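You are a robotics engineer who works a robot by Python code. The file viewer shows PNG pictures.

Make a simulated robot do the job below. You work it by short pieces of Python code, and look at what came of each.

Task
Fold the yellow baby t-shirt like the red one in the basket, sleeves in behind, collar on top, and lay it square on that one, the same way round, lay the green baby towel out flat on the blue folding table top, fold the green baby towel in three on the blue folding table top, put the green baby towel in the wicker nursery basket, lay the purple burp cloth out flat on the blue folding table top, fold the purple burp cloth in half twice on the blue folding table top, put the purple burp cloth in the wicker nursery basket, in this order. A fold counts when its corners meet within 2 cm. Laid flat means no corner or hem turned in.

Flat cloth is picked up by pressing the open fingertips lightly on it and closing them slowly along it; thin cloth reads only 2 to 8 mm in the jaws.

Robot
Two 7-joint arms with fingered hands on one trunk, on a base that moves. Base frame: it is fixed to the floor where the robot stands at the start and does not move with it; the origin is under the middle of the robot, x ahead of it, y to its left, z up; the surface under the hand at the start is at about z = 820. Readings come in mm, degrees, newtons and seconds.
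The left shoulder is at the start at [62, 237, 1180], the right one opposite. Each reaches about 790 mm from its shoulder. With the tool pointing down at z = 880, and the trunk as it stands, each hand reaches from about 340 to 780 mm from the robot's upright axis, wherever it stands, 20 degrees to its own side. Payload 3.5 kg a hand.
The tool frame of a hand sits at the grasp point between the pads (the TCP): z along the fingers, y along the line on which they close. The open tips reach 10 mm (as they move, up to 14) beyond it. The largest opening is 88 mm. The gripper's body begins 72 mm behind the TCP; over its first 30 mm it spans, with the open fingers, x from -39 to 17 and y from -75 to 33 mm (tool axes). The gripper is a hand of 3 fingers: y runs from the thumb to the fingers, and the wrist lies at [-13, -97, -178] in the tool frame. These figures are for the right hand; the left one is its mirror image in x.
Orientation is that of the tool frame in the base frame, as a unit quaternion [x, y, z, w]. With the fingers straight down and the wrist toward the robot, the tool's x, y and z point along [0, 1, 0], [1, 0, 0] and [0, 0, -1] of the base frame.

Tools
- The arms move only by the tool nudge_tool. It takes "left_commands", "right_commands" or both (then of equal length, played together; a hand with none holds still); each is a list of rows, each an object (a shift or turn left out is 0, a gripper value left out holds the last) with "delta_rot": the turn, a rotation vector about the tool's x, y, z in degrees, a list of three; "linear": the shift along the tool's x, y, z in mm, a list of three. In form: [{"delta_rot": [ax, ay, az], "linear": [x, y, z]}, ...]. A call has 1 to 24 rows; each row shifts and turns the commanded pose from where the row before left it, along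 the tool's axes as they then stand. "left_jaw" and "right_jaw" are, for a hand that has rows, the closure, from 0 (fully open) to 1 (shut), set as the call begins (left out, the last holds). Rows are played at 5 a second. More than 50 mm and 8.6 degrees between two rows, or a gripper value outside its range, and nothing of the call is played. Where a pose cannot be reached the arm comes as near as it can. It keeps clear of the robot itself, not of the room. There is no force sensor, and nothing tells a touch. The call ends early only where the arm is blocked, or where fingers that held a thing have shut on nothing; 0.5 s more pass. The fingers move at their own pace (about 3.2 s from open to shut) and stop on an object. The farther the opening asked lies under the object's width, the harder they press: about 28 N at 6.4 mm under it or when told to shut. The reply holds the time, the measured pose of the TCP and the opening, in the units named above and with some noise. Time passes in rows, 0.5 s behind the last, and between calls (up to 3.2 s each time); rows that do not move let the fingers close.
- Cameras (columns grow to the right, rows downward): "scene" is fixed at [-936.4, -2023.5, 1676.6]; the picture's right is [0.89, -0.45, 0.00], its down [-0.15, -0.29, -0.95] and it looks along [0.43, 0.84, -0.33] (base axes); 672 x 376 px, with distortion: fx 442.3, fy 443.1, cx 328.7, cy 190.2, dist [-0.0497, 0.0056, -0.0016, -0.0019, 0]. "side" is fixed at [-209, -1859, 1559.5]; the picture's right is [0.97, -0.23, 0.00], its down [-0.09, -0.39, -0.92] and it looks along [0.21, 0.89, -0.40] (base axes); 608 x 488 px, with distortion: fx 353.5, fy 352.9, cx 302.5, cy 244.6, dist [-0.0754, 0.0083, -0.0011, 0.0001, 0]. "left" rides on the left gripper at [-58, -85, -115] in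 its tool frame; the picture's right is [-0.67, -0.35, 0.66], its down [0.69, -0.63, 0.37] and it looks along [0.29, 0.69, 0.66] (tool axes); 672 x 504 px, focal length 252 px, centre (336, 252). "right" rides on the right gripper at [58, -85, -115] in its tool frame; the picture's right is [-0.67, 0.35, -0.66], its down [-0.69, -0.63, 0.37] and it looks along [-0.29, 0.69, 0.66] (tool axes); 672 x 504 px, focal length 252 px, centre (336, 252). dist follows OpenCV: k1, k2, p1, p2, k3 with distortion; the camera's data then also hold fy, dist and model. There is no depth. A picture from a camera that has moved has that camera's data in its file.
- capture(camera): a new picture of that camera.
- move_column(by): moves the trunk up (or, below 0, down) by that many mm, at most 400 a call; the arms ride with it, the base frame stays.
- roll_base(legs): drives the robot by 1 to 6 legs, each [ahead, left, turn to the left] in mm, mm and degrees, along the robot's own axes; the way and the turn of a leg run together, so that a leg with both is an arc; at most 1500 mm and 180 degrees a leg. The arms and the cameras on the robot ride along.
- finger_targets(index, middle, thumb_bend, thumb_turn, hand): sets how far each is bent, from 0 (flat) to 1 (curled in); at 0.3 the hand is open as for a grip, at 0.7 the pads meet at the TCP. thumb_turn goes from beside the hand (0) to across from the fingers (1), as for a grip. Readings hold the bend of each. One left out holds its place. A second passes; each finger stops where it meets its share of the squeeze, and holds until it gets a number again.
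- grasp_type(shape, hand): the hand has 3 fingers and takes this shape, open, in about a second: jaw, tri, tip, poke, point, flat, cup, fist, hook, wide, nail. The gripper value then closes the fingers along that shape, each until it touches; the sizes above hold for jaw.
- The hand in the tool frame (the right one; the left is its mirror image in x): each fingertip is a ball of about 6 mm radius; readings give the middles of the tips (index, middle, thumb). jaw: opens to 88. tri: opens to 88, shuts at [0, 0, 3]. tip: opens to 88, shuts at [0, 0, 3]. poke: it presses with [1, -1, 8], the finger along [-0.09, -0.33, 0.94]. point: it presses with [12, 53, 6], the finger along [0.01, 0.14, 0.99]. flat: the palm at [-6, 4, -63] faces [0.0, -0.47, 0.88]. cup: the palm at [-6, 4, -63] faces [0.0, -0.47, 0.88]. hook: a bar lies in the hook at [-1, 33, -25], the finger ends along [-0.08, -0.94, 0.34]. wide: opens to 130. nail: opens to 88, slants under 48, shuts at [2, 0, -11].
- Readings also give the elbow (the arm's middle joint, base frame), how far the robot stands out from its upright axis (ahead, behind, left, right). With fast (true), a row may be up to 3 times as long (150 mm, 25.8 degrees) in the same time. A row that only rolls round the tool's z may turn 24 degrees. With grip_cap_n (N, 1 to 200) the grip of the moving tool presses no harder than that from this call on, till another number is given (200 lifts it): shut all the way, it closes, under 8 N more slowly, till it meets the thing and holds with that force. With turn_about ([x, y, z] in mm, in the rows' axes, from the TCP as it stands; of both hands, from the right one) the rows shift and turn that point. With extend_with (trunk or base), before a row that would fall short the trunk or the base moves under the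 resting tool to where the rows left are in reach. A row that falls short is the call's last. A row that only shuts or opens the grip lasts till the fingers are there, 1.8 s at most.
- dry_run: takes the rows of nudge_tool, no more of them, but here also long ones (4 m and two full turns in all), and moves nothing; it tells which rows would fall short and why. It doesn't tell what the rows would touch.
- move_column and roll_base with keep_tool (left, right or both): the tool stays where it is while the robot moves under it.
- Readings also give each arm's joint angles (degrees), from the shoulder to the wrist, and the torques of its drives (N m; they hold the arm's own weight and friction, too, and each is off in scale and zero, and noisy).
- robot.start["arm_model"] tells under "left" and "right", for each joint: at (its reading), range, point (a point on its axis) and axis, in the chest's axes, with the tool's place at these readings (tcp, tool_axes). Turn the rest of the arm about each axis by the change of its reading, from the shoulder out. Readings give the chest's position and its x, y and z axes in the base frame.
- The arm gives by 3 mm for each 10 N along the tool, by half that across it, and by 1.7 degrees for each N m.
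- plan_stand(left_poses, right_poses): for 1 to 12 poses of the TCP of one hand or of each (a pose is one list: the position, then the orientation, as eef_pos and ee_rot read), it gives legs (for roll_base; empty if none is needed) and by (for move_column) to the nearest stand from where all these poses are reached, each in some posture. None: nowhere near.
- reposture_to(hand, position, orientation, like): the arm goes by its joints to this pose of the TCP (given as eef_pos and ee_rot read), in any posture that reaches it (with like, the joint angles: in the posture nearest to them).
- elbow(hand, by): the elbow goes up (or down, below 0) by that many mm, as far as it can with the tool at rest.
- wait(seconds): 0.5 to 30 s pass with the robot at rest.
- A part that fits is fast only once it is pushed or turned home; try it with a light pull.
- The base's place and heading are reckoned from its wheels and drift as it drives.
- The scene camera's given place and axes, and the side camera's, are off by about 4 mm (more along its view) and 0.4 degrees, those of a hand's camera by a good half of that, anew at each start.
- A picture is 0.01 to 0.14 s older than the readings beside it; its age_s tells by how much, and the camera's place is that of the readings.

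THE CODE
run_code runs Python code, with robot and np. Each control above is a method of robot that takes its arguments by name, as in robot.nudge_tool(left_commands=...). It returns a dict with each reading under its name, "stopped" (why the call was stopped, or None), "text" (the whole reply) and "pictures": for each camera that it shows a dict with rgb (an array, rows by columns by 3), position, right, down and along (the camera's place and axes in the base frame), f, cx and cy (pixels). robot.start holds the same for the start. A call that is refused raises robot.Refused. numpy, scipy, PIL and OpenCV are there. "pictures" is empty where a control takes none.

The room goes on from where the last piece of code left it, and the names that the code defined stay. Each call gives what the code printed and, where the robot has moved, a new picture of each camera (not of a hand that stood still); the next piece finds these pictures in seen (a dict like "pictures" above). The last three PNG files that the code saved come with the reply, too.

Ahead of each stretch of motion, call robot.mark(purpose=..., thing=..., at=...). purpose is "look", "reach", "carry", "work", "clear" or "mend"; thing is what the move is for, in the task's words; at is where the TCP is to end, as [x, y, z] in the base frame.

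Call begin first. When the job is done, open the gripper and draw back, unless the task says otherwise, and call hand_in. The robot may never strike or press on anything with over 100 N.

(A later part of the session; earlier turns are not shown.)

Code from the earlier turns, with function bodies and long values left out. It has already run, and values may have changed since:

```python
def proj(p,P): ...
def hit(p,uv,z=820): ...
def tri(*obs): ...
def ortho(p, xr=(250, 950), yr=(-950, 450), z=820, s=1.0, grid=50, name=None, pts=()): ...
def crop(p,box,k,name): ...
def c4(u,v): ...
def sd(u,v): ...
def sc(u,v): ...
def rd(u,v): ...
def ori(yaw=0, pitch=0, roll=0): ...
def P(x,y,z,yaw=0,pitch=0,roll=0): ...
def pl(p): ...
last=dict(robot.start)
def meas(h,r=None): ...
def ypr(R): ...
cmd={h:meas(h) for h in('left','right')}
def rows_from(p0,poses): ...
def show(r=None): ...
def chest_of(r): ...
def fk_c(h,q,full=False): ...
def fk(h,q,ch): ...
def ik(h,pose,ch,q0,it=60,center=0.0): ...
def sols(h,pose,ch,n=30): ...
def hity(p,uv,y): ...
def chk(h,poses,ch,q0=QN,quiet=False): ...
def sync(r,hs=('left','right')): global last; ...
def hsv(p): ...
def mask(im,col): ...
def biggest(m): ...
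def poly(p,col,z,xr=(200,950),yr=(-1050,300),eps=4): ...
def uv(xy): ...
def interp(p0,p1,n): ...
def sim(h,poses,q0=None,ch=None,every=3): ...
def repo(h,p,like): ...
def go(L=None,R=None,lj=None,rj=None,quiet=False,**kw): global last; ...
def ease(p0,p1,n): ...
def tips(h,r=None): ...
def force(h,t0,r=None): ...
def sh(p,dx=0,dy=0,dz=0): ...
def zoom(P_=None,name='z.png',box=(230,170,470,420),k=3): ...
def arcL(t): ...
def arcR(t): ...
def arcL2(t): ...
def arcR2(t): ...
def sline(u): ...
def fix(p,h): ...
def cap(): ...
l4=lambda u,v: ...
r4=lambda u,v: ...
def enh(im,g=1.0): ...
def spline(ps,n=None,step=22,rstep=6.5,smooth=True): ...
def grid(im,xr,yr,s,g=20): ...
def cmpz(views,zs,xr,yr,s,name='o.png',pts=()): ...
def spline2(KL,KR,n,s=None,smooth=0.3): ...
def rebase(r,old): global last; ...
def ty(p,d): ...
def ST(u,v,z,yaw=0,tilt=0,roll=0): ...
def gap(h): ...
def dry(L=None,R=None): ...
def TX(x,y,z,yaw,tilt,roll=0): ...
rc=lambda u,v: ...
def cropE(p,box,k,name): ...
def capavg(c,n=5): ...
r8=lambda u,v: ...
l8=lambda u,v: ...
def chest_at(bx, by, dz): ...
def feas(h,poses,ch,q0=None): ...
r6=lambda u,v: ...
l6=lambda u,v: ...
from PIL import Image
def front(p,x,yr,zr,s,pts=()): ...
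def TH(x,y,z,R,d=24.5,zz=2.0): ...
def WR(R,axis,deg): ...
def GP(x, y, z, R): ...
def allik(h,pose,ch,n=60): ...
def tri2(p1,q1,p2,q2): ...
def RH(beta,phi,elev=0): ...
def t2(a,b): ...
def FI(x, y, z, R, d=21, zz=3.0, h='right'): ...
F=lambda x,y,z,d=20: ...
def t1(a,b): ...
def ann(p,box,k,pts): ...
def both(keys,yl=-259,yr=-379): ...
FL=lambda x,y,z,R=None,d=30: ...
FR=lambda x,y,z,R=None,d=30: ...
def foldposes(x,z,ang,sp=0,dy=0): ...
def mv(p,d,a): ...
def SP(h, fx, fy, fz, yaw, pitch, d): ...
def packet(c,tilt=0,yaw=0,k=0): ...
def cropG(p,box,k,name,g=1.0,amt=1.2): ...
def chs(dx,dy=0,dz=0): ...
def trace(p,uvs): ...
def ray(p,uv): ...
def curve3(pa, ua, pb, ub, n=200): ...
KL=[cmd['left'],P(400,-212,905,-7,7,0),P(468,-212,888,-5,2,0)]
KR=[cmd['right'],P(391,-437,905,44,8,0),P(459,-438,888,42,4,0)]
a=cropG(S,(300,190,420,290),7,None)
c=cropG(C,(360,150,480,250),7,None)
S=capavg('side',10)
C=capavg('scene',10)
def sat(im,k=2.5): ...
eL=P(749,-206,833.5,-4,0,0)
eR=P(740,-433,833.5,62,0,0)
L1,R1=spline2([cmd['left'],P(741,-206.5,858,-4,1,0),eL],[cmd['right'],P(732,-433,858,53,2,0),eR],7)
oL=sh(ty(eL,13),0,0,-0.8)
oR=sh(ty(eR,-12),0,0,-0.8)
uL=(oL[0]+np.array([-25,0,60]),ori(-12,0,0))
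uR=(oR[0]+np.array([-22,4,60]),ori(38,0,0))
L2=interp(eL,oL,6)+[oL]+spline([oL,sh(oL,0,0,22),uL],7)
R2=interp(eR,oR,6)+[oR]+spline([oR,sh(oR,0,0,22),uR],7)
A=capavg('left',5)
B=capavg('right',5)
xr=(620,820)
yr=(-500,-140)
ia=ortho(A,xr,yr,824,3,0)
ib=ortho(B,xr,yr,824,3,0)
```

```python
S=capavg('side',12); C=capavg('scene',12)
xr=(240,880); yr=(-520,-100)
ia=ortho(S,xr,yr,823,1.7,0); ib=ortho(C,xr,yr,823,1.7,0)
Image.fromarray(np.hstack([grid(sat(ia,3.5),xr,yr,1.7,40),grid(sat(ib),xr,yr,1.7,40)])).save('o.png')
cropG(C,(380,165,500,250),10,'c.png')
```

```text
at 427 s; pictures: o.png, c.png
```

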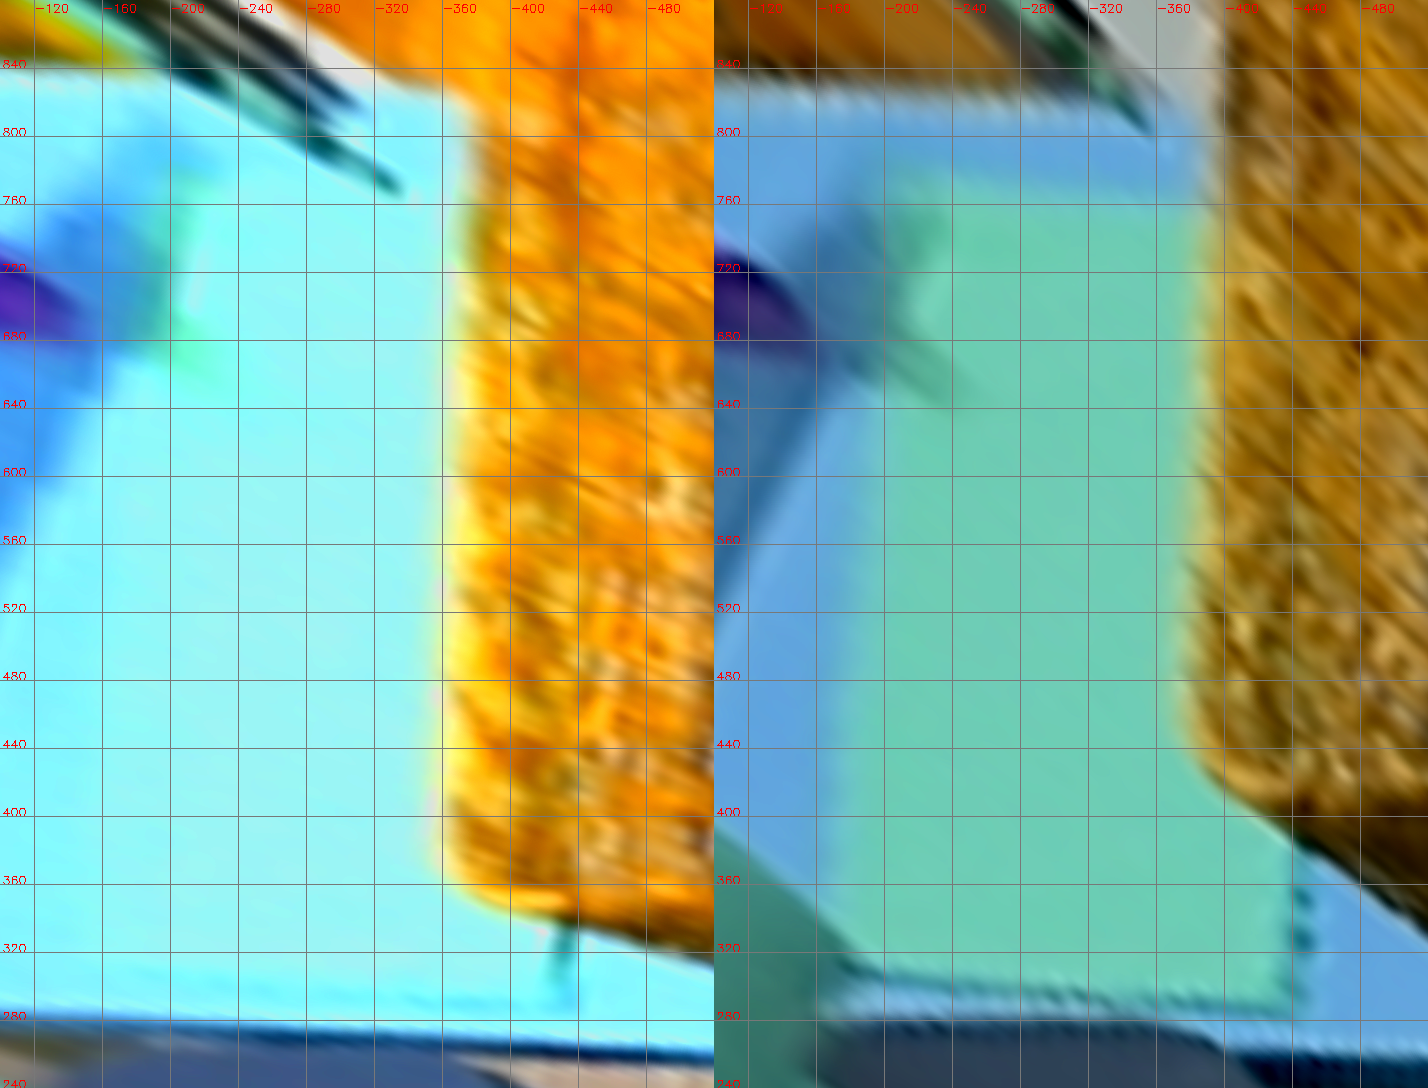

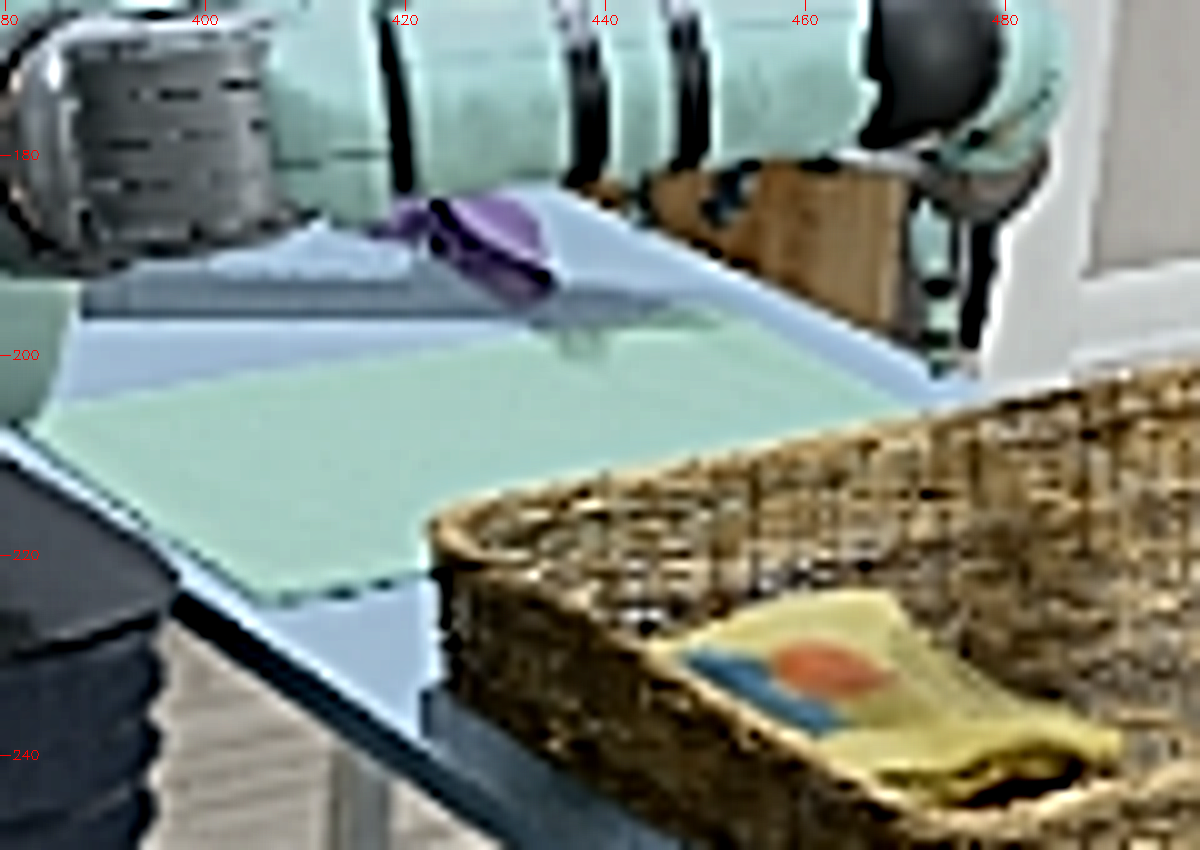

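```python
sync(last)
th=np.radians(-5.2); uT=np.array([np.cos(th),np.sin(th),0]); vT=np.array([-np.sin(th),np.cos(th),0])
FL=np.array([786.,-215,0]); FR=np.array([765.,-436,0]); LT=476
def tw(s,z,pitch,sp=0,yl=-8,yr=-2):
    a=FL+uT*(s-LT)+vT*sp; b=FR+uT*(s-LT)-vT*sp
    return GP(a[0],a[1],z,ori(yl,pitch,0)),GP(b[0],b[1],z,ori(yr,pitch,0))
ks=[tw(451,827.3,0),tw(439,828,0),tw(410,868,4),tw(365,912,12),tw(318,936,20),tw(268,915,28),tw(228,875,35),tw(208,850,38)]
L1,R1=spline2([cmd['left']]+[k[0] for k in ks],[cmd['right']]+[k[1] for k in ks],30)
sim('left',L1,every=5); sim('right',R1,every=5)
```

```text
left [ 756.7 -211.6  849.2] [-10.2   0.1   0.1] q [ 70.  19. -28.  59.  51. -83.  47.] e 0 a 0 elb [414. -47. 977.]
   left [ 760.5 -212.7  830.3] [-8. -0.  0.] q [ 70.  17. -29.  55.  49. -79.  48.] e 0 a 0 elb [413. -54. 975.]
   left [ 701.2 -207.3  892. ] [-8.   7.5 -0. ] q [ 60.  23. -26.  88.  50. -97.  62.] e 0 a 0 elb [385.  -8. 938.]
   left [ 628.2 -200.6  938.8] [-8.  19.9  0. ] q [  49.   27.  -24.  116.   45. -106.   72.] e 0 a 0 elb [347.  24. 904.]
   left [ 559.1 -194.3  902.1] [-8. 31.  0.] q [ 33.  32. -33. 133.  22. -94.  75.] e 0 a 0 elb [271.  64. 863.]
   left [ 517.3 -190.5  852.4] [-8. 38. -0.] q [ 21.  36. -43. 135.  -5. -79.  81.] e 0 a 0 elb [206.  91. 851.]
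   right [ 735.2 -437.7  849.4] [19.8  0.2  0. ] q [ 102.   45. -107.   71.   94.  -35.   48.] e 0 a 0 elb [ 433. -632. 1146.]
   right [ 739.5 -433.6  830.3] [-2. -0.  0.] q [ 105.   38. -114.   69.   84.  -45.   87.] e 0 a 0 elb [ 443. -596. 1147.]
   right [ 680.2 -428.3  892. ] [-2.   7.5 -0. ] q [ 115.   49. -116.   97.   67.  -56.  115.] e 0 a 0 elb [ 419. -634. 1210.]
   right [ 607.2 -421.7  938.8] [-2.  19.9 -0. ] q [ 120.   55. -116.  123.   56.  -80.  142.] e 0 a 0 elb [ 398. -656. 1239.]
   right [ 538.  -415.4  902.1] [-2. 31. -0.] q [ 107.   49. -114.  137.   53. -118.  170.] e 0 a 0 elb [ 424. -648. 1172.]
   right [ 496.3 -411.6  852.4] [-2. 38. -0.] q [  76.   46. -102.  137.   41. -143.  170.] e 0 a 0 elb [ 404. -673. 1027.]
at 427 s; pictures: none, as the robot has not moved
```

```python
ch0=chest_of(last)
def family(h,pose,ch,q0,zs):
    sols=allik(h,pose,ch,150); out=[]
    sols=[s for s in sols if s[0][5]<0 and s[0][4]>0 and s[0][2]<0 and s[0][0]>20]
    for z in zs:
        if sols:
            q,el=min(sols,key=lambda t:abs(t[1][2]-z)); out.append((q,el))
    return out
ks=[tw(451,850,0),tw(439,828,0),tw(410,868,4),tw(365,912,12),tw(318,936,20,yl=-10,yr=2),tw(268,915,27,yl=-12,yr=5),tw(228,875,33,yl=-14,yr=8),tw(208,850,35,yl=-15,yr=10)]
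L1,R1=spline2([k[0] for k in ks],[k[1] for k in ks],24)
for h,i,Q in(('left',0,L1),('right',1,R1)):
    for q,el in family(h,ks[0][i],ch0,None,(1030,1070,1110)):
        print(h,q.round(0),el.round(0)); sim(h,Q,q,ch0,8)
```

```text
left [ 80.  28. -54.  57.  67. -73.  57.] [ 431.  -22. 1030.]
   left [ 700.2 -207.2  893. ] [-8.   7.7 -0. ] q [ 73.  41. -53.  90.  61. -83.  77.] e 0 a 0 elb [ 409.   48. 1023.]
   left [ 590.5 -197.1  925.6] [-11.4  25.1  -0. ] q [ 60.  53. -51. 128.  42. -91.  97.] e 0 a 0 elb [ 354.  120. 1001.]
   left [ 517.4 -190.3  852.5] [-15.  35.   0.] q [ 41.  56. -61. 136.   4. -82. 103.] e 0 a 0 elb [283. 149. 947.]
left [ 85.  31. -67.  58.  74. -66.  60.] [ 437.  -16. 1056.]
   left [ 700.2 -207.2  893. ] [-8.   7.7 -0. ] q [ 82.  46. -67.  90.  64. -75.  83.] e 0 a 0 elb [ 416.   56. 1067.]
   left [ 590.5 -197.1  925.6] [-11.4  25.1  -0. ] q [ 72.  59. -66. 128.  42. -87. 107.] e 0 a 0 elb [ 368.  127. 1056.]
   left [ 517.4 -190.3  852.5] [-15.  35.   0.] q [ 53.  60. -75. 137.   6. -86. 116.] e 0 a 0 elb [317. 151. 990.]
left [ 97.  34. -93.  58.  87. -52.  63.] [ 444.  -23. 1108.]
   left [ 700.2 -207.2  893. ] [-8.   7.7 -0. ] q [101.  48. -96.  90.  67. -58.  93.] e 0 a 0 elb [ 424.   42. 1151.]
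   left [ 590.5 -197.1  925.6] [-11.4  25.1  -0. ] q [ 96.  63. -94. 128.  39. -79. 125.] e 0 a 0 elb [ 385.  111. 1149.]
   left [ 517.4 -190.3  852.5] [-15.  35.   0.] q [  77.   60. -101.  137.    9.  -95.  138.] e 0 a 0 elb [ 370.  128. 1065.]
right [ 75.  36. -53.  70.  65. -82.  75.] [ 421. -626. 1022.]
   right [ 679.2 -428.2  893. ] [-2.   7.7  0. ] q [ 71.  45. -53.  98.  61. -94.  93.] e 0 a 0 elb [ 401. -674. 1021.]
   right [ 569.4 -418.4  925.6] [ 4.2 25.1  0. ] q [  61.   53.  -54.  133.   45. -106.  111.] e 0 a 0 elb [ 361. -723. 1002.]
   right [ 496.4 -412.   852.5] [10. 35.  0.] q [  47.   54.  -71.  140.    7. -100.  116.] e 0 a 0 elb [ 308. -743.  953.]
right [ 91.  42. -85.  71.  77. -65.  82.] [ 435. -629. 1099.]
   right [ 679.2 -428.2  893. ] [-2.   7.7  0. ] q [ 94.  53. -86.  98.  66. -75. 105.] e 0 a 0 elb [ 416. -676. 1127.]
   right [ 569.4 -418.4  925.6] [ 4.2 25.1  0. ] q [ 90.  62. -88. 133.  47. -97. 132.] e 0 a 0 elb [ 390. -718. 1126.]
   right [ 496.4 -412.   852.5] [10. 35.  0.] q [  74.   56.  -99.  140.   17. -112.  144.] e 0 a 0 elb [ 378. -720. 1041.]
right [ 91.  42. -85.  71.  77. -65.  82.] [ 435. -629. 1099.]
   right [ 679.2 -428.2  893. ] [-2.   7.7  0. ] q [ 94.  53. -86.  98.  66. -75. 105.] e 0 a 0 elb [ 416. -676. 1127.]
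   right [ 569.4 -418.4  925.6] [ 4.2 25.1  0. ] q [ 90.  62. -88. 133.  47. -97. 132.] e 0 a 0 elb [ 390. -718. 1126.]
   right [ 496.4 -412.   852.5] [10. 35.  0.] q [  74.   56.  -99.  140.   17. -112.  144.] e 0 a 0 elb [ 378. -720. 1041.]
at 427 s; pictures: none, as the robot has not moved
```

```python
robot.mark(purpose='reach',thing='green baby towel, both far corners',at=[761,-213,831])
r=robot.elbow(hand='left',by=105); print(r['stopped']); sync(r); show()
gl=FI(783,-215,827.4,ori(-8,0,0),d=22.4,h='left'); gr=FI(762,-436,827.4,ori(-2,0,0),d=22.4,h='right')
L1,R1=spline2([cmd['left'],sh(gl,-3,0,24),gl],[cmd['right'],(gr[0]+np.array([-3,0,24]),ori(2,0,0)),gr],10)
sim('left',L1,every=10); sim('right',R1,every=10)
r=go(L1,R1)
print(tips('left').round(1),tips('right').round(1))
A=capavg('left',3); B=capavg('right',3)
a=cropG(A,(270,200,450,380),4,None); b=cropG(B,(220,200,400,380),4,None); Image.fromarray(np.hstack([a,b])).save('a.png')
```

```text
None
t 428.4 stopped None base [50.2, -305.6, 0.3] chest [86.2, -305.5, 1106.8]
  left [ 734.8 -206.4  894.6] [-12.    0.2   0.3] err [0. 0. 0.] w 34.0 q [ 88.  41. -69.  73.  79. -70.  64.] elb [428.0, 23.0, 1088.0]
  right [ 709.4 -439.   894.3] [38.   0.3 -0.1] err [0. 0. 0.] w 34.5 q [100.  54. -96.  78. 109. -40.  18.] elb [413.0, -672.0, 1157.0]
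   left [ 760.5 -213.9  830.4] [-8. -0.  0.] q [ 85.  31. -71.  56.  73. -62.  60.] e 0 a 0 elb [ 437.  -21. 1052.]
   right [ 739.7 -433.2  830.4] [-2. -0.  0.] q [ 105.   38. -114.   69.   84.  -45.   87.] e 0 a 0 elb [ 443. -595. 1148.]
t 430.9 stopped None base [50.2, -305.6, 0.3] chest [84.4, -305.2, 1107.4]
  left [ 760.1 -214.1  832.6] [-8.  -0.2 -0.2] err [-0.4 -0.2  2.2] w 34.2 q [ 85.  31. -70.  57.  73. -62.  61.] elb [434.0, -19.0, 1053.9]
  right [ 739.3 -433.6  832.5] [-2.1 -0.2  0.1] err [-0.4 -0.4  2.1] w 34.5 q [ 105.   38. -114.   70.   84.  -45.   87.] elb [440.0, -596.0, 1152.0]
[[ 781.4 -222.3  829.9]
 [ 784.1 -209.1  829.2]
 [ 736.3 -210.3  831.1]] [[ 761.3 -429.3  829.3]
 [ 760.2 -442.5  829.2]
 [ 715.7 -432.4  831.2]]
at 431 s; pictures: scene, right, left, side, a.png
```

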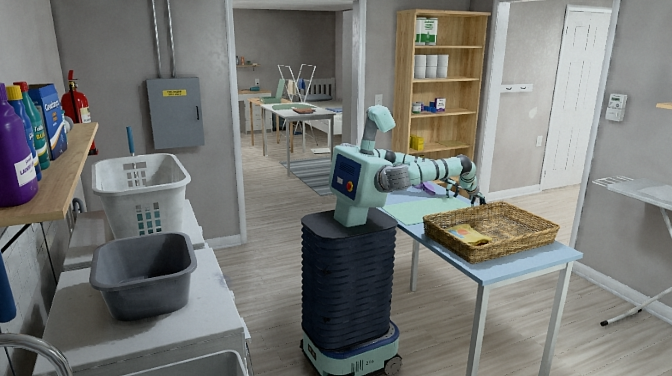

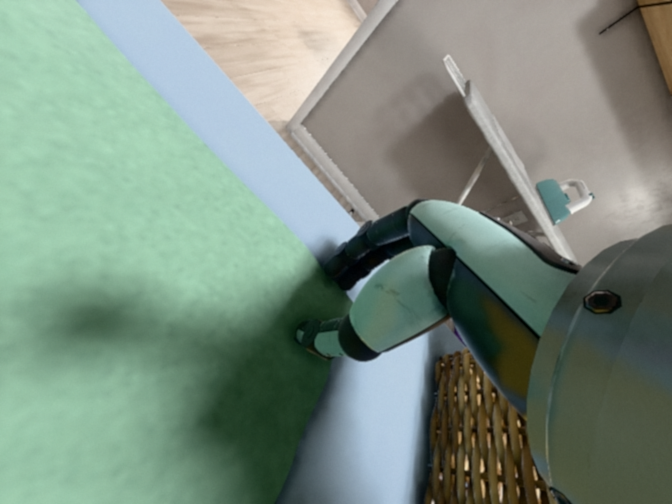

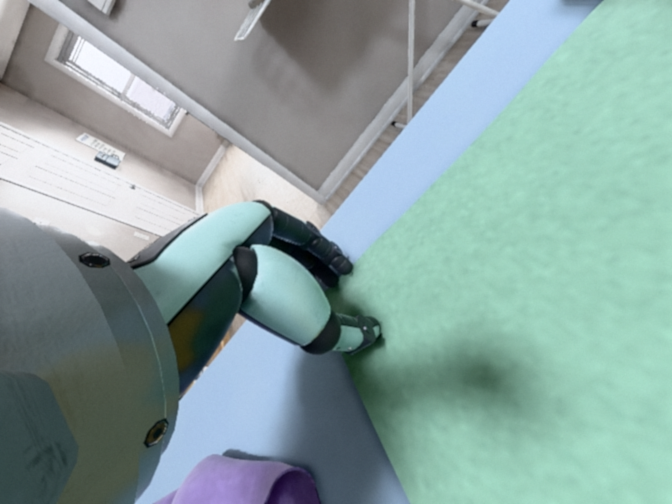

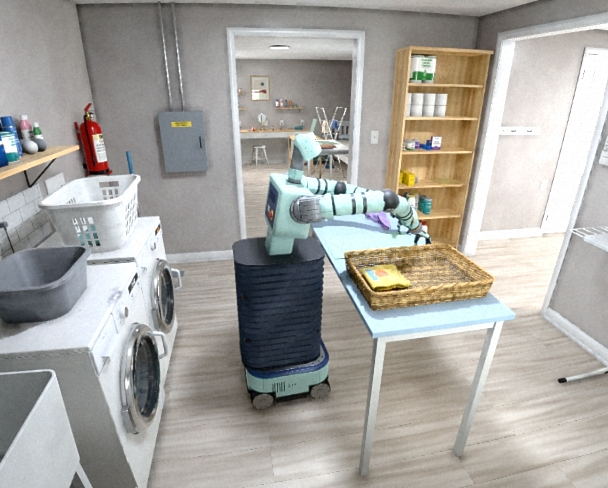

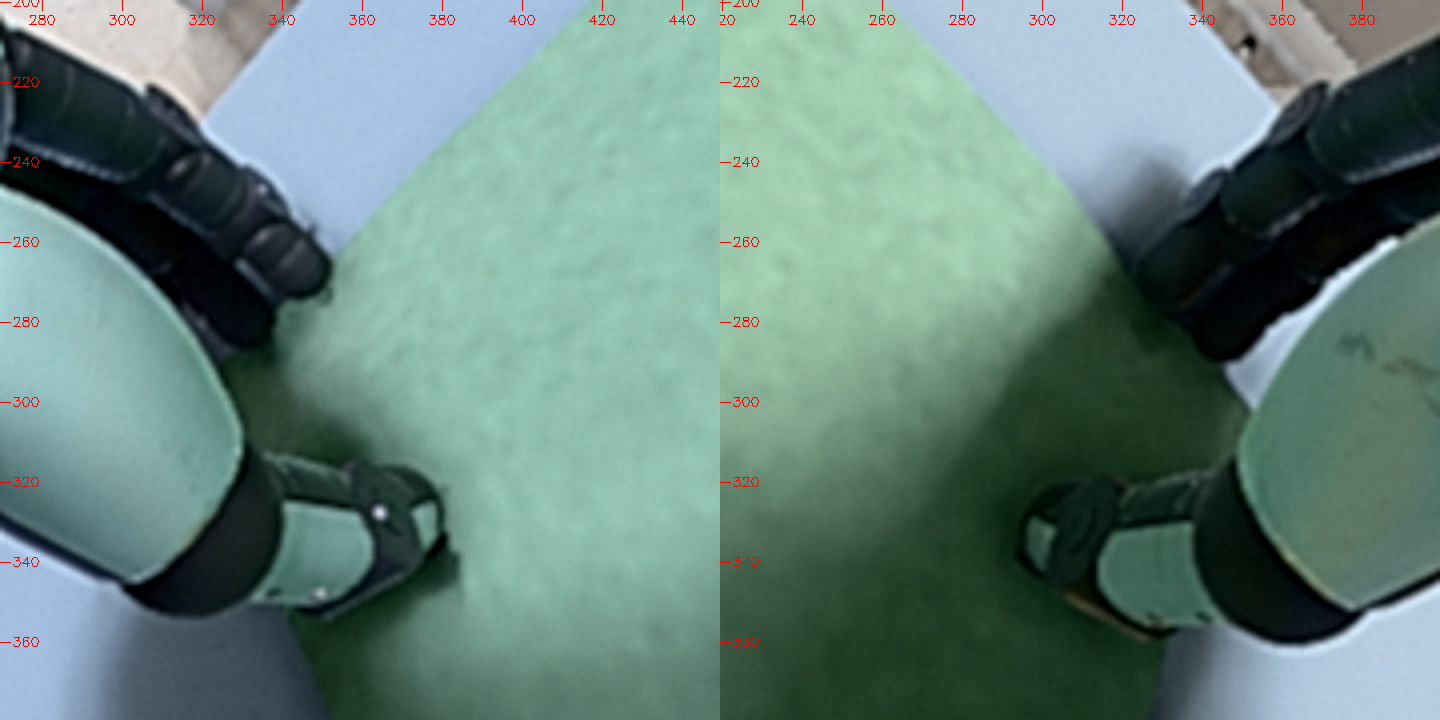

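```python
def wp(p,pitch): 
    y=ypr(p[1])[0]; return (p[0],ori(y,pitch,0))
g1L=wp(sh(gl,0,0,-0.6),2.6); g1R=wp(sh(gr,0,0,-0.6),2.6)
g2L=wp(sh(ty(gl,-12),0,0,1.0),2.0); g2R=wp(sh(ty(gr,-12),0,0,1.0),2.0)
r=go([g1L]+interp(g1L,g2L,5)+[g2L]*3,[g1R]+interp(g1R,g2R,5)+[g2R]*3,lj=1.0,rj=1.0,grip_cap_n=14)
print(gap('left'),gap('right')); print(tips('left').round(1),tips('right').round(1))
A=capavg('left',3); B=capavg('right',3)
a=cropG(A,(270,200,450,380),4,None); b=cropG(B,(220,200,400,380),4,None); Image.fromarray(np.hstack([a,b])).save('a.png')
```

```text
t 433.1 stopped None base [50.2, -305.6, 0.3] chest [84.1, -305.3, 1107.9]
  left [ 748.3 -212.4  833.4] [-8.1  1.9  0.1] err [-0.4 -0.2  2. ] w 0.0 q [ 83.  34. -71.  64.  69. -63.  67.] elb [429.0, -1.0, 1053.0]
  right [ 727.7 -432.8  833.5] [-2.3  1.9 -0.2] err [0.  0.  2.1] w 0.0 q [ 107.   39. -117.   76.   78.  -45.   96.] elb [437.0, -599.0, 1164.0]
14.2 14.9
[[ 749.8 -218.   830.2]
 [ 751.9 -203.2  829. ]
 [ 736.5 -210.2  829.7]] [[ 730.7 -427.5  829.4]
 [ 732.6 -442.8  828.6]
 [ 716.8 -432.1  830.3]]
at 433 s; pictures: scene, right, left, side, a.png
```

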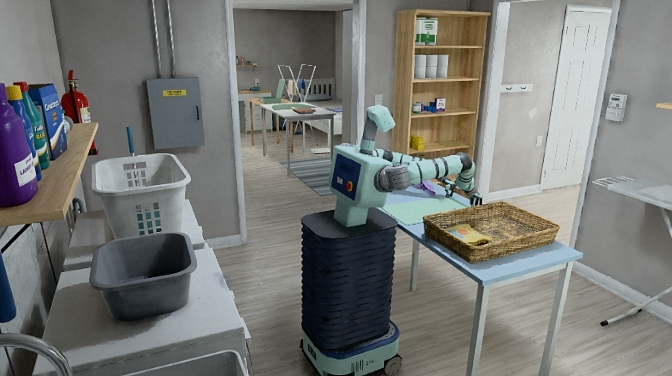

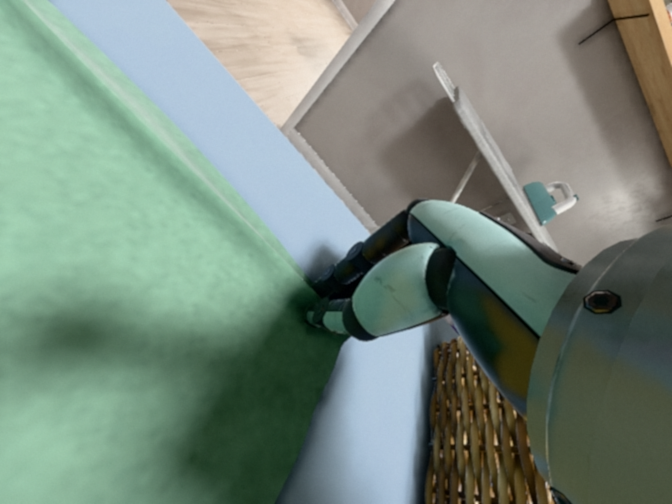

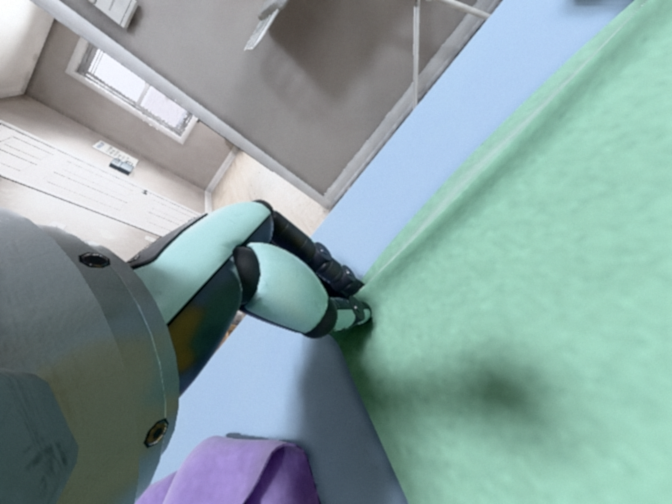

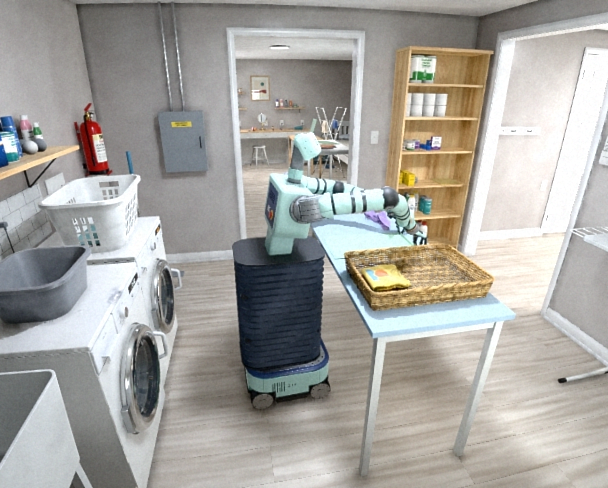

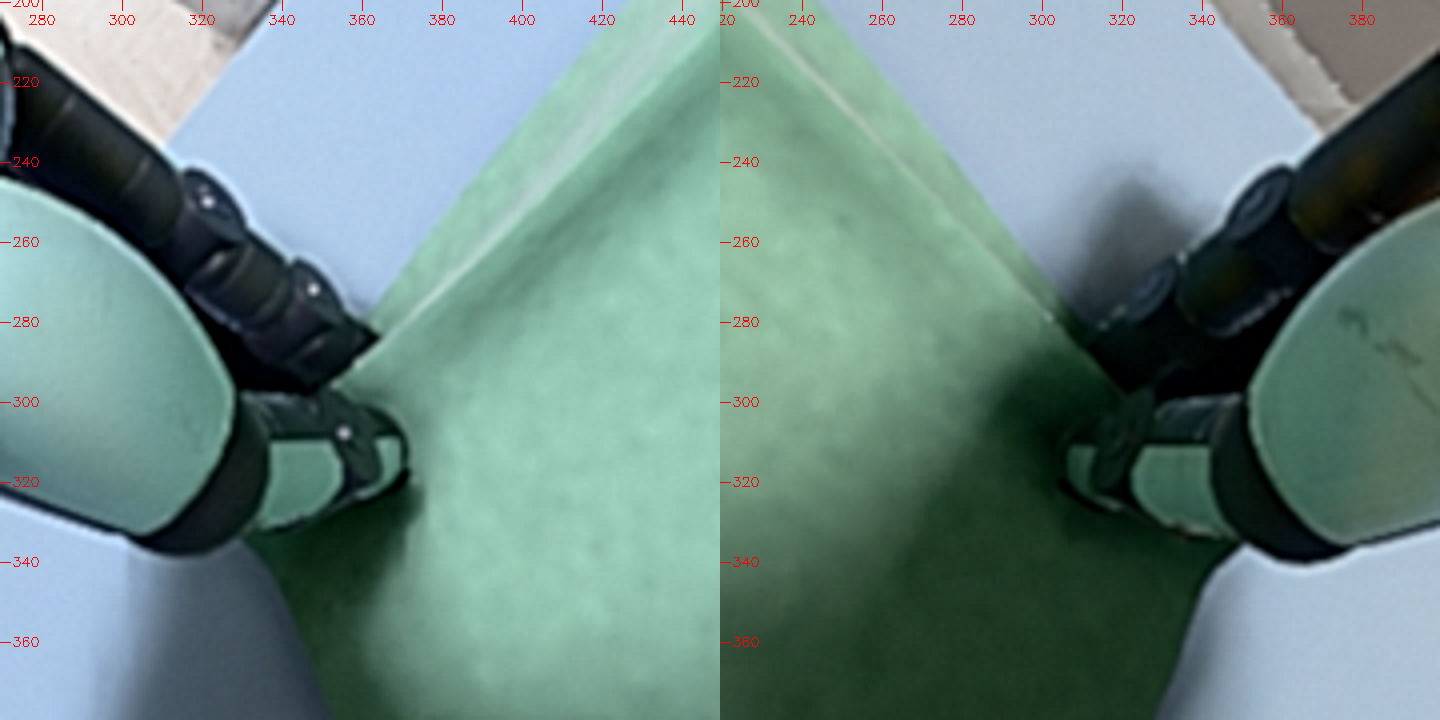

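```python
robot.mark(purpose='work',thing='green baby towel, fold the far third over',at=[520,-191,850])
ks=[tw(428,850,3),tw(404,876,6),tw(362,914,12),tw(316,934,20,yl=-10,yr=2),tw(266,912,27,yl=-12,yr=6),tw(226,868,32,yl=-14,yr=10)]
L1,R1=spline2([cmd['left']]+[k[0] for k in ks],[cmd['right']]+[k[1] for k in ks],20)
sim('left',L1,every=10); sim('right',R1,every=10)
r=go(L1,R1)
print(gap('left'),gap('right'))
A=capavg('left',4); B=capavg('right',4); C=capavg('scene',8); S=capavg('side',8)
xr=(420,680); yr=(-490,-130)
ia=ortho(A,xr,yr,830,2.5,0); ib=ortho(B,xr,yr,830,2.5,0)
Image.fromarray(np.vstack([grid(ia,xr,yr,2.5,20),grid(ib,xr,yr,2.5,20)])).save('o.png')
cropG(C,(380,165,500,250),10,'c.png')
```

```text
left [ 650.1 -202.6  929.6] [-9.  15.9 -0. ] q [ 81.  54. -68. 110.  57. -80.  97.] e 0 a 0 elb [ 396.   95. 1086.]
   left [ 535.5 -192.   870.5] [-14.  32.  -0.] q [ 60.  60. -74. 135.  16. -87. 116.] e 0 a 0 elb [ 335.  145. 1015.]
   right [ 629.1 -423.7  929.6] [-0.1 15.9  0.1] q [ 120.   55. -117.  116.   56.  -68.  133.] e 0 a 0 elb [ 398. -654. 1239.]
   right [ 514.5 -413.6  870.5] [10. 32. -0.] q [ 102.   52. -122.  139.   30. -109.  164.] e 0 a 0 elb [ 417. -666. 1152.]
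t 437.7 stopped None base [50.2, -305.6, 0.3] chest [84.4, -305.2, 1107.3]
  left [ 534.5 -191.6  872.2] [-13.6  31.8  -0.4] err [-1.   0.4  1.7] w 0.0 q [ 60.  61. -74. 137.  17. -88. 116.] elb [333.0, 146.0, 1018.0]
  right [ 514.  -412.7  871.7] [10.  32.1 -0.1] err [-0.5  0.9  1.2] w 0.0 q [  90.   56. -109.  140.   28. -108.  152.] elb [400.0, -701.0, 1111.0]
12.9 13.1
at 438 s; pictures: scene, right, left, side, o.png, c.png
```

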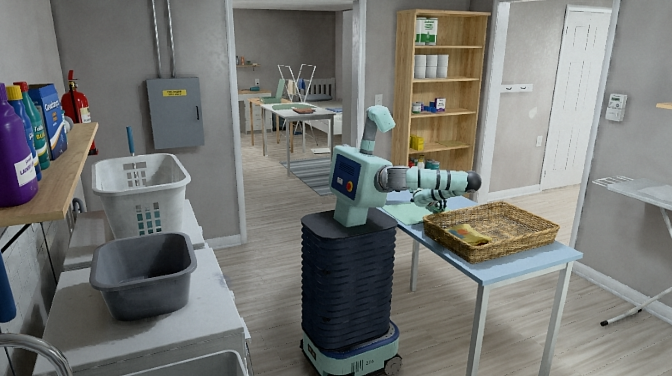

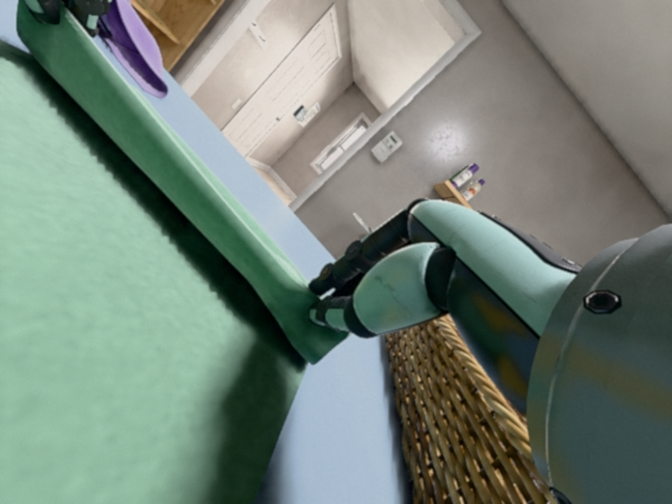

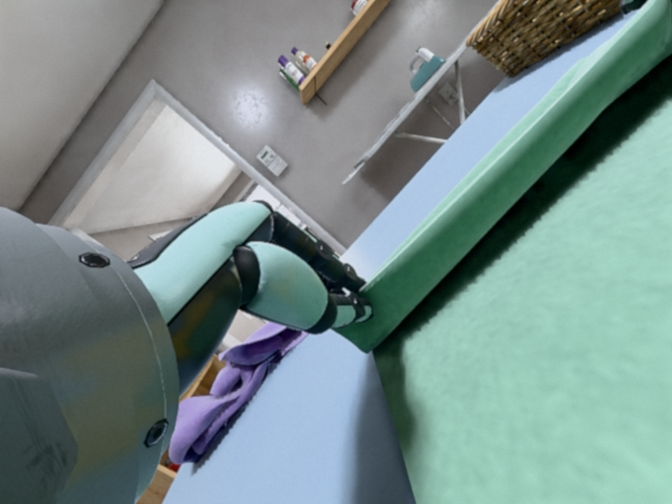

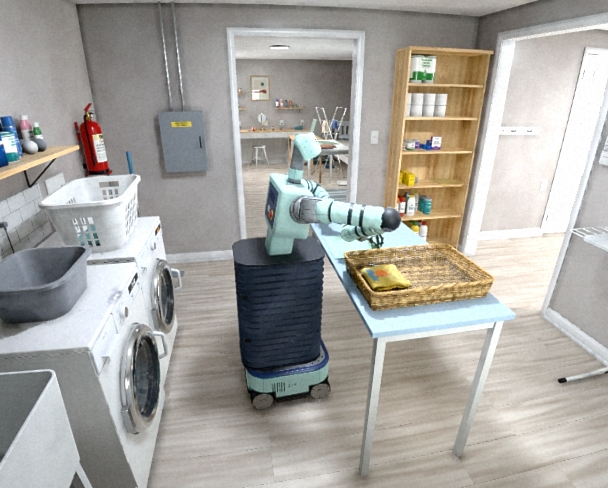

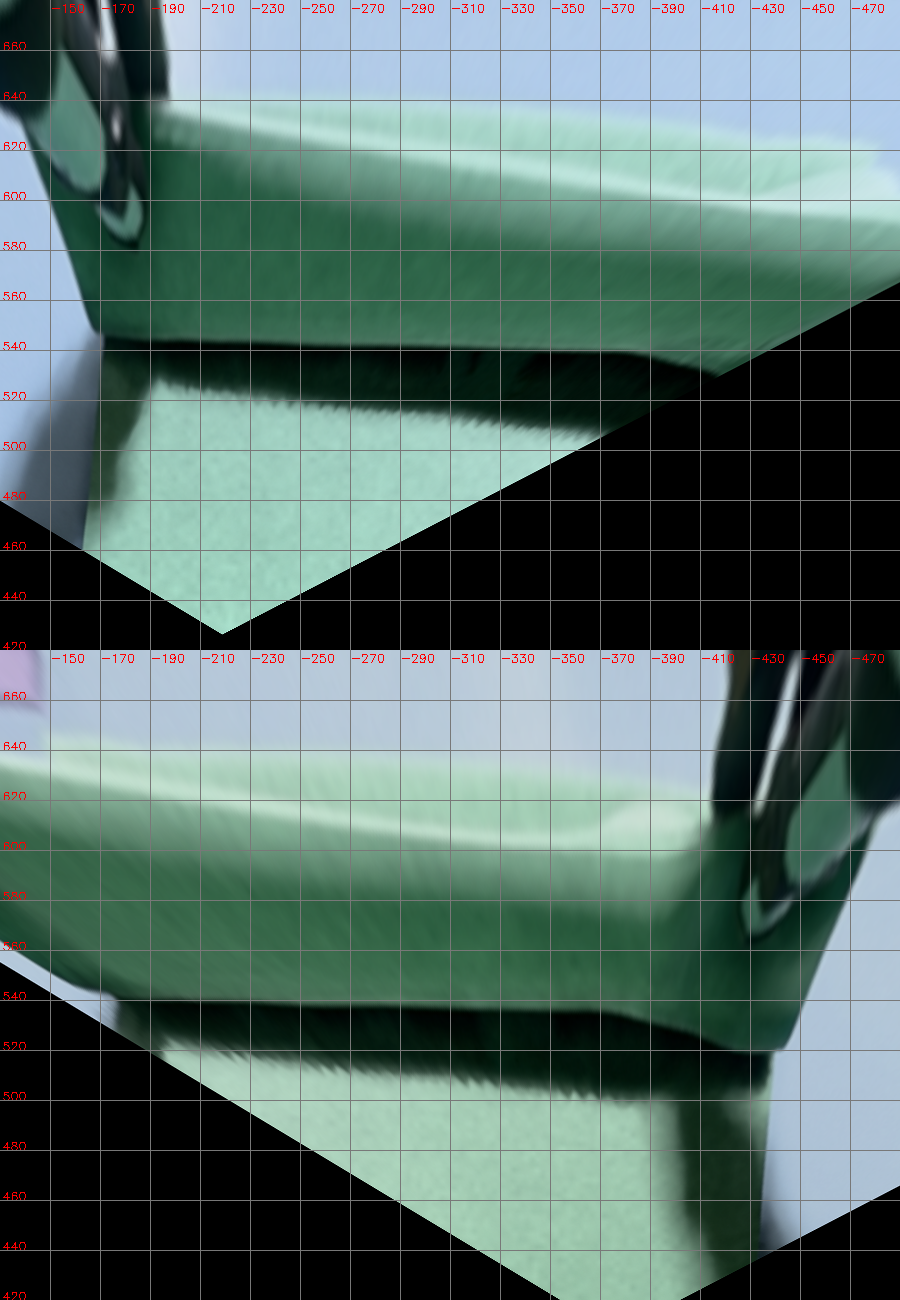

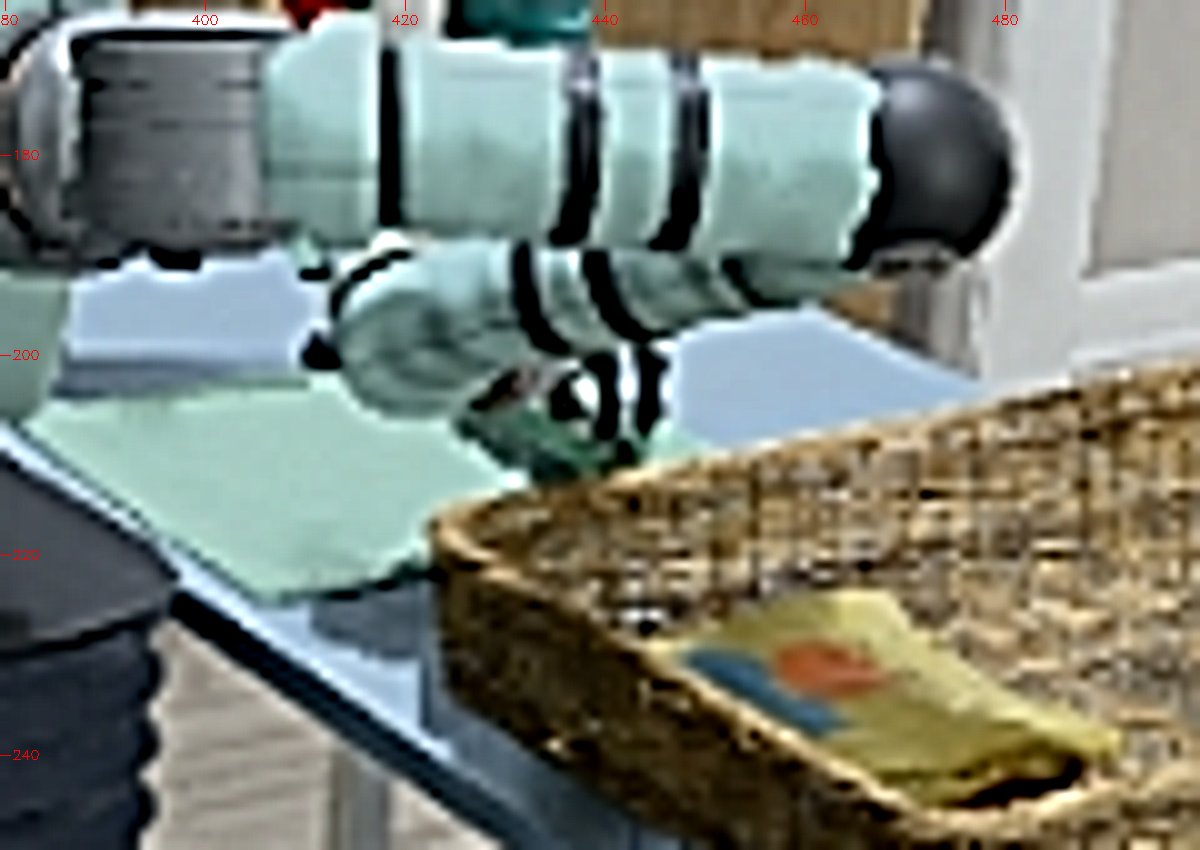

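```python
eL,eR=tw(209,845,35,yl=-14,yr=12)
L1,R1=spline([cmd['left'],eL],4),spline([cmd['right'],eR],4)
def along(p,d,dz=0,pitch=None):
    R_=p[1] if pitch is None else ori(ypr(p[1])[0],pitch,0)
    return (p[0]+uT*d+np.array([0,0,dz]),R_)
oL=along(eL,-14,3,28); oR=along(eR,-14,3,28)
pL=along(oL,-22,-2,16); pR=along(oR,-22,-2,16)
uL=along(pL,-8,45,4); uR=along(pR,-8,45,4)
L2=interp(eL,oL,4)+interp(oL,pL,4)+interp(pL,uL,4); R2=interp(eR,oR,4)+interp(oR,pR,4)+interp(pR,uR,4)
sim('left',L1+L2,every=4); sim('right',R1+R2,every=4)
for p,d in((eL,7),(oL,18),(pL,18)): print([(p[0]+p[1].apply(v)).round(0) for v in([0,d,3],[0,-d,2])])
dry(L1+L2,R1+R2)
```

```text
left [ 518.4 -190.4  847.5] [-14.  35.  -0.] q [ 55.  59. -77. 135.   5. -88. 119.] e 0 a 0 elb [321. 147. 992.]
   left [ 504.5 -189.1  850.5] [-14.  28.  -0.] q [ 57.  60. -75. 139.  18. -91. 116.] e 0 a 0 elb [ 326.  148. 1003.]
   left [ 482.6 -187.1  848.5] [-14.  16.  -0.] q [ 61.  61. -73. 141.  38. -95. 114.] e 0 a 0 elb [ 337.  145. 1020.]
   left [ 474.6 -186.4  893.5] [-14.   4.   0.] q [  70.   62.  -64.  141.   70. -101.  112.] e 0 a 0 elb [ 357.  139. 1061.]
   right [ 497.4 -412.2  847.5] [12. 35. -0.] q [  85.   54. -113.  139.   18. -112.  155.] e 0 a 0 elb [ 399. -699. 1082.]
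   right [ 483.5 -410.9  850.5] [12. 28.  0.] q [  88.   55. -111.  142.   27. -109.  152.] e 0 a 0 elb [ 401. -699. 1098.]
   right [ 472.5 -409.9  849.5] [12. 22.  0.] q [ 110.   45. -130.  142.   36. -103.  170.] e 4 a 0 elb [ 428. -627. 1181.]
   right [ 467.  -409.4  849. ] [12. 19. -0.] q [ 114.   44. -131.  142.   38.  -99.  170.] e 5 a 0 elb [ 428. -616. 1197.]
   right [ 461.6 -408.9  848.5] [12. 16. -0.] q [ 118.   42. -133.  142.   39.  -93.  170.] e 6 a 1 elb [ 426. -603. 1213.]
   right [ 459.6 -408.7  859.7] [12. 13.  0.] q [ 126.   40. -137.  142.   41.  -83.  170.] e 8 a 1 elb [ 416. -582. 1251.]
   right [ 457.6 -408.5  871. ] [12. 10. -0.] q [ 134.   38. -140.  142.   41.  -73.  170.] e 8 a 1 elb [ 401. -561. 1286.]
   right [ 455.6 -408.4  882.2] [12.  7. -0.] q [ 141.   35. -143.  142.   40.  -63.  170.] e 7 a 1 elb [ 382. -542. 1315.]
   right [ 453.6 -408.2  893.5] [12.  4. -0.] q [ 146.   33. -145.  142.   40.  -56.  170.] e 7 a 1 elb [ 365. -527. 1335.]
[array([ 526., -192.,  849.]), array([ 514., -189.,  842.])]
[array([ 521., -193.,  856.]), array([ 490., -185.,  840.])]
[array([ 500., -192.,  851.]), array([ 466., -183.,  842.])]
every row is in reach
left fingertips at the last pose, as now bent (base frame): [[475.0, -194.0, 891.0], [480.0, -179.0, 889.0], [464.0, -185.0, 889.0]]
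right fingertips at the last pose, as now bent (base frame): [[456.0, -401.0, 890.0], [462.0, -416.0, 889.0], [446.0, -411.0, 890.0]]
at 441 s; pictures: scene, side
```

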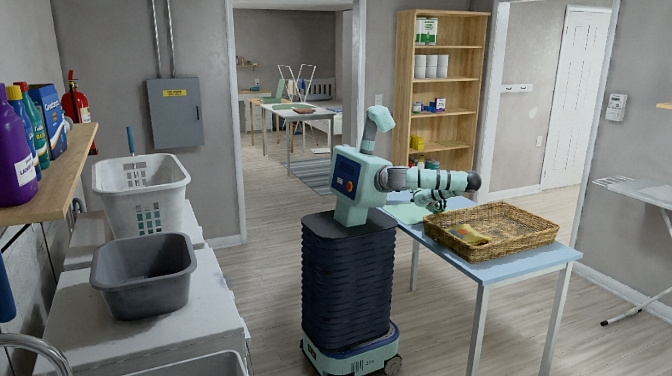

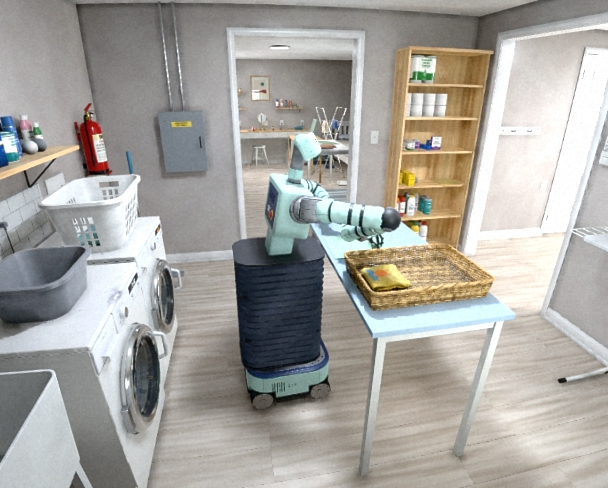

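```python
eL,eR=tw(209,845,35,yl=-14,yr=14)
L1,R1=spline([cmd['left'],eL],4),spline([cmd['right'],eR],4)
oL=along(eL,-12,1,24); oR=along(eR,-12,1,24)
pL=along(oL,-6,-6,9); pR=along(oR,-6,-6,9)
L2=interp(eL,oL,4)+interp(oL,pL,3); R2=interp(eR,oR,4)+interp(oR,pR,3)
sim('left',L1+L2,every=11); sim('right',R1+R2,every=11)
print([(pL[0]+pL[1].apply(v)).round(0) for v in([0,22,3],[0,-22,2])])
r=go(L1,R1,quiet=True)
robot.mark(purpose='clear',thing='green baby towel, first flap',at=[500,-189,842])
r=go(L2,R2,lj=0.62,rj=0.62)
A=capavg('left',3); B=capavg('right',3)
```

```text
left [ 500.5 -188.8  842.5] [-14.   9.   0.] q [ 67.  60. -73. 135.  49. -91. 110.] e 0 a 0 elb [ 352.  137. 1037.]
   right [ 479.5 -410.6  842.5] [14.  9. -0.] q [ 101.   57. -113.  139.   43.  -83.  139.] e 0 a 0 elb [ 403. -690. 1160.]
[array([ 522., -194.,  843.]), array([ 480., -184.,  837.])]
t 444.3 stopped None base [50.2, -305.6, 0.3] chest [84.9, -305.0, 1106.6]
  left [ 501.1 -189.2  842.8] [-13.9   8.6  -0.5] err [ 0.6 -0.4  0.3] w 33.8 q [ 68.  61. -73. 136.  50. -90. 110.] elb [352.0, 137.0, 1044.0]
  right [ 479.9 -410.   843.3] [13.8  8.7  0. ] err [0.4 0.6 0.8] w 32.5 q [  97.   59. -107.  140.   46.  -86.  136.] elb [399.0, -701.0, 1145.0]
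at 444 s; pictures: scene, right, left, side
```

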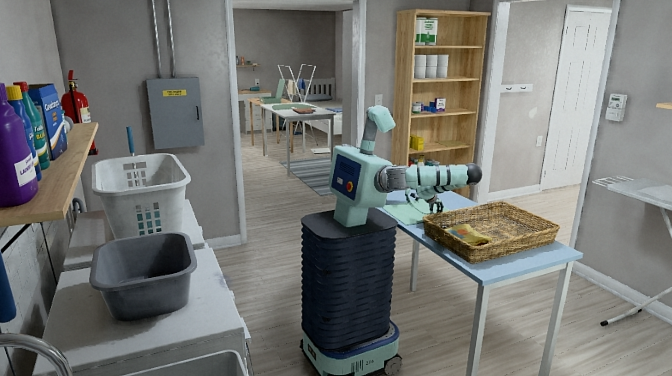

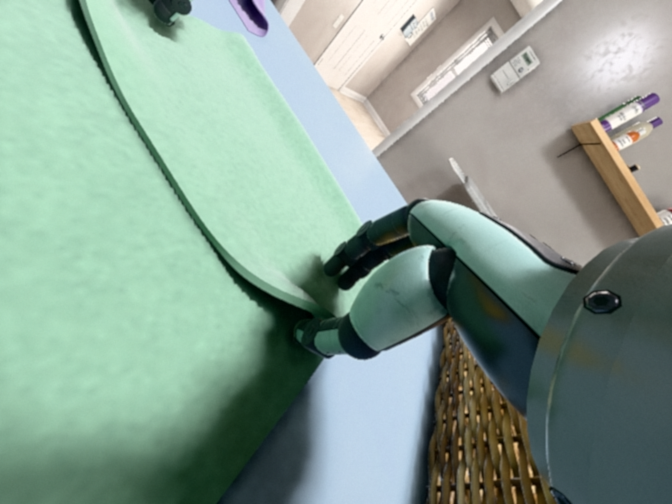

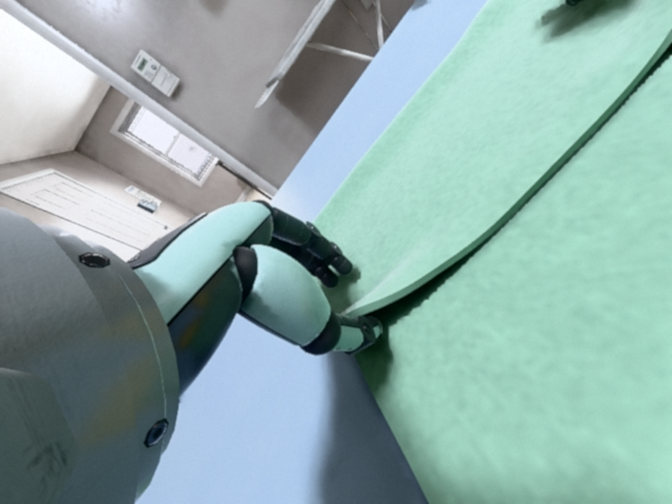

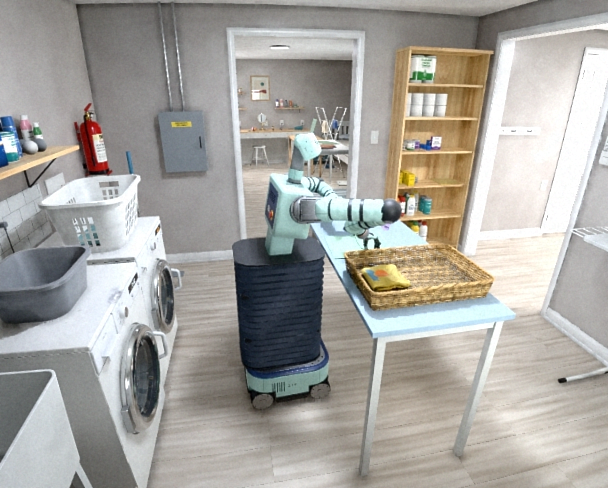

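```python
robot.mark(purpose='reach',thing='green baby towel, both near corners',at=[333,-175,831])
old=last
r=robot.roll_base(legs=[[-172,13,0]]); print(r['stopped']); sync(r); show()
A=capavg('left',5); B=capavg('right',5)
xr=(260,680); yr=(-480,-120)
ia=ortho(A,xr,yr,824,2.3,0); ib=ortho(B,xr,yr,824,2.3,0)
Image.fromarray(np.hstack([grid(ia,xr,yr,2.3,20),grid(ib,xr,yr,2.3,20)])).save('o.png')
```

```text
None
t 446.4 stopped None base [-122.4, -295.2, 0.6] chest [-92.3, -292.3, 1106.6]
  left [ 323.5 -175.6  843. ] [-13.8   8.7  -0.4] err [0. 0. 0.] w 33.8 q [ 68.  61. -73. 136.  50. -90. 110.] elb [174.0, 150.0, 1044.0]
  right [ 303.2 -396.8  843.3] [14.1  8.7 -0. ] err [0. 0. 0.] w 32.5 q [  97.   59. -107.  140.   45.  -86.  136.] elb [222.0, -688.1, 1144.0]
at 446 s; pictures: scene, right, left, side, o.png
```

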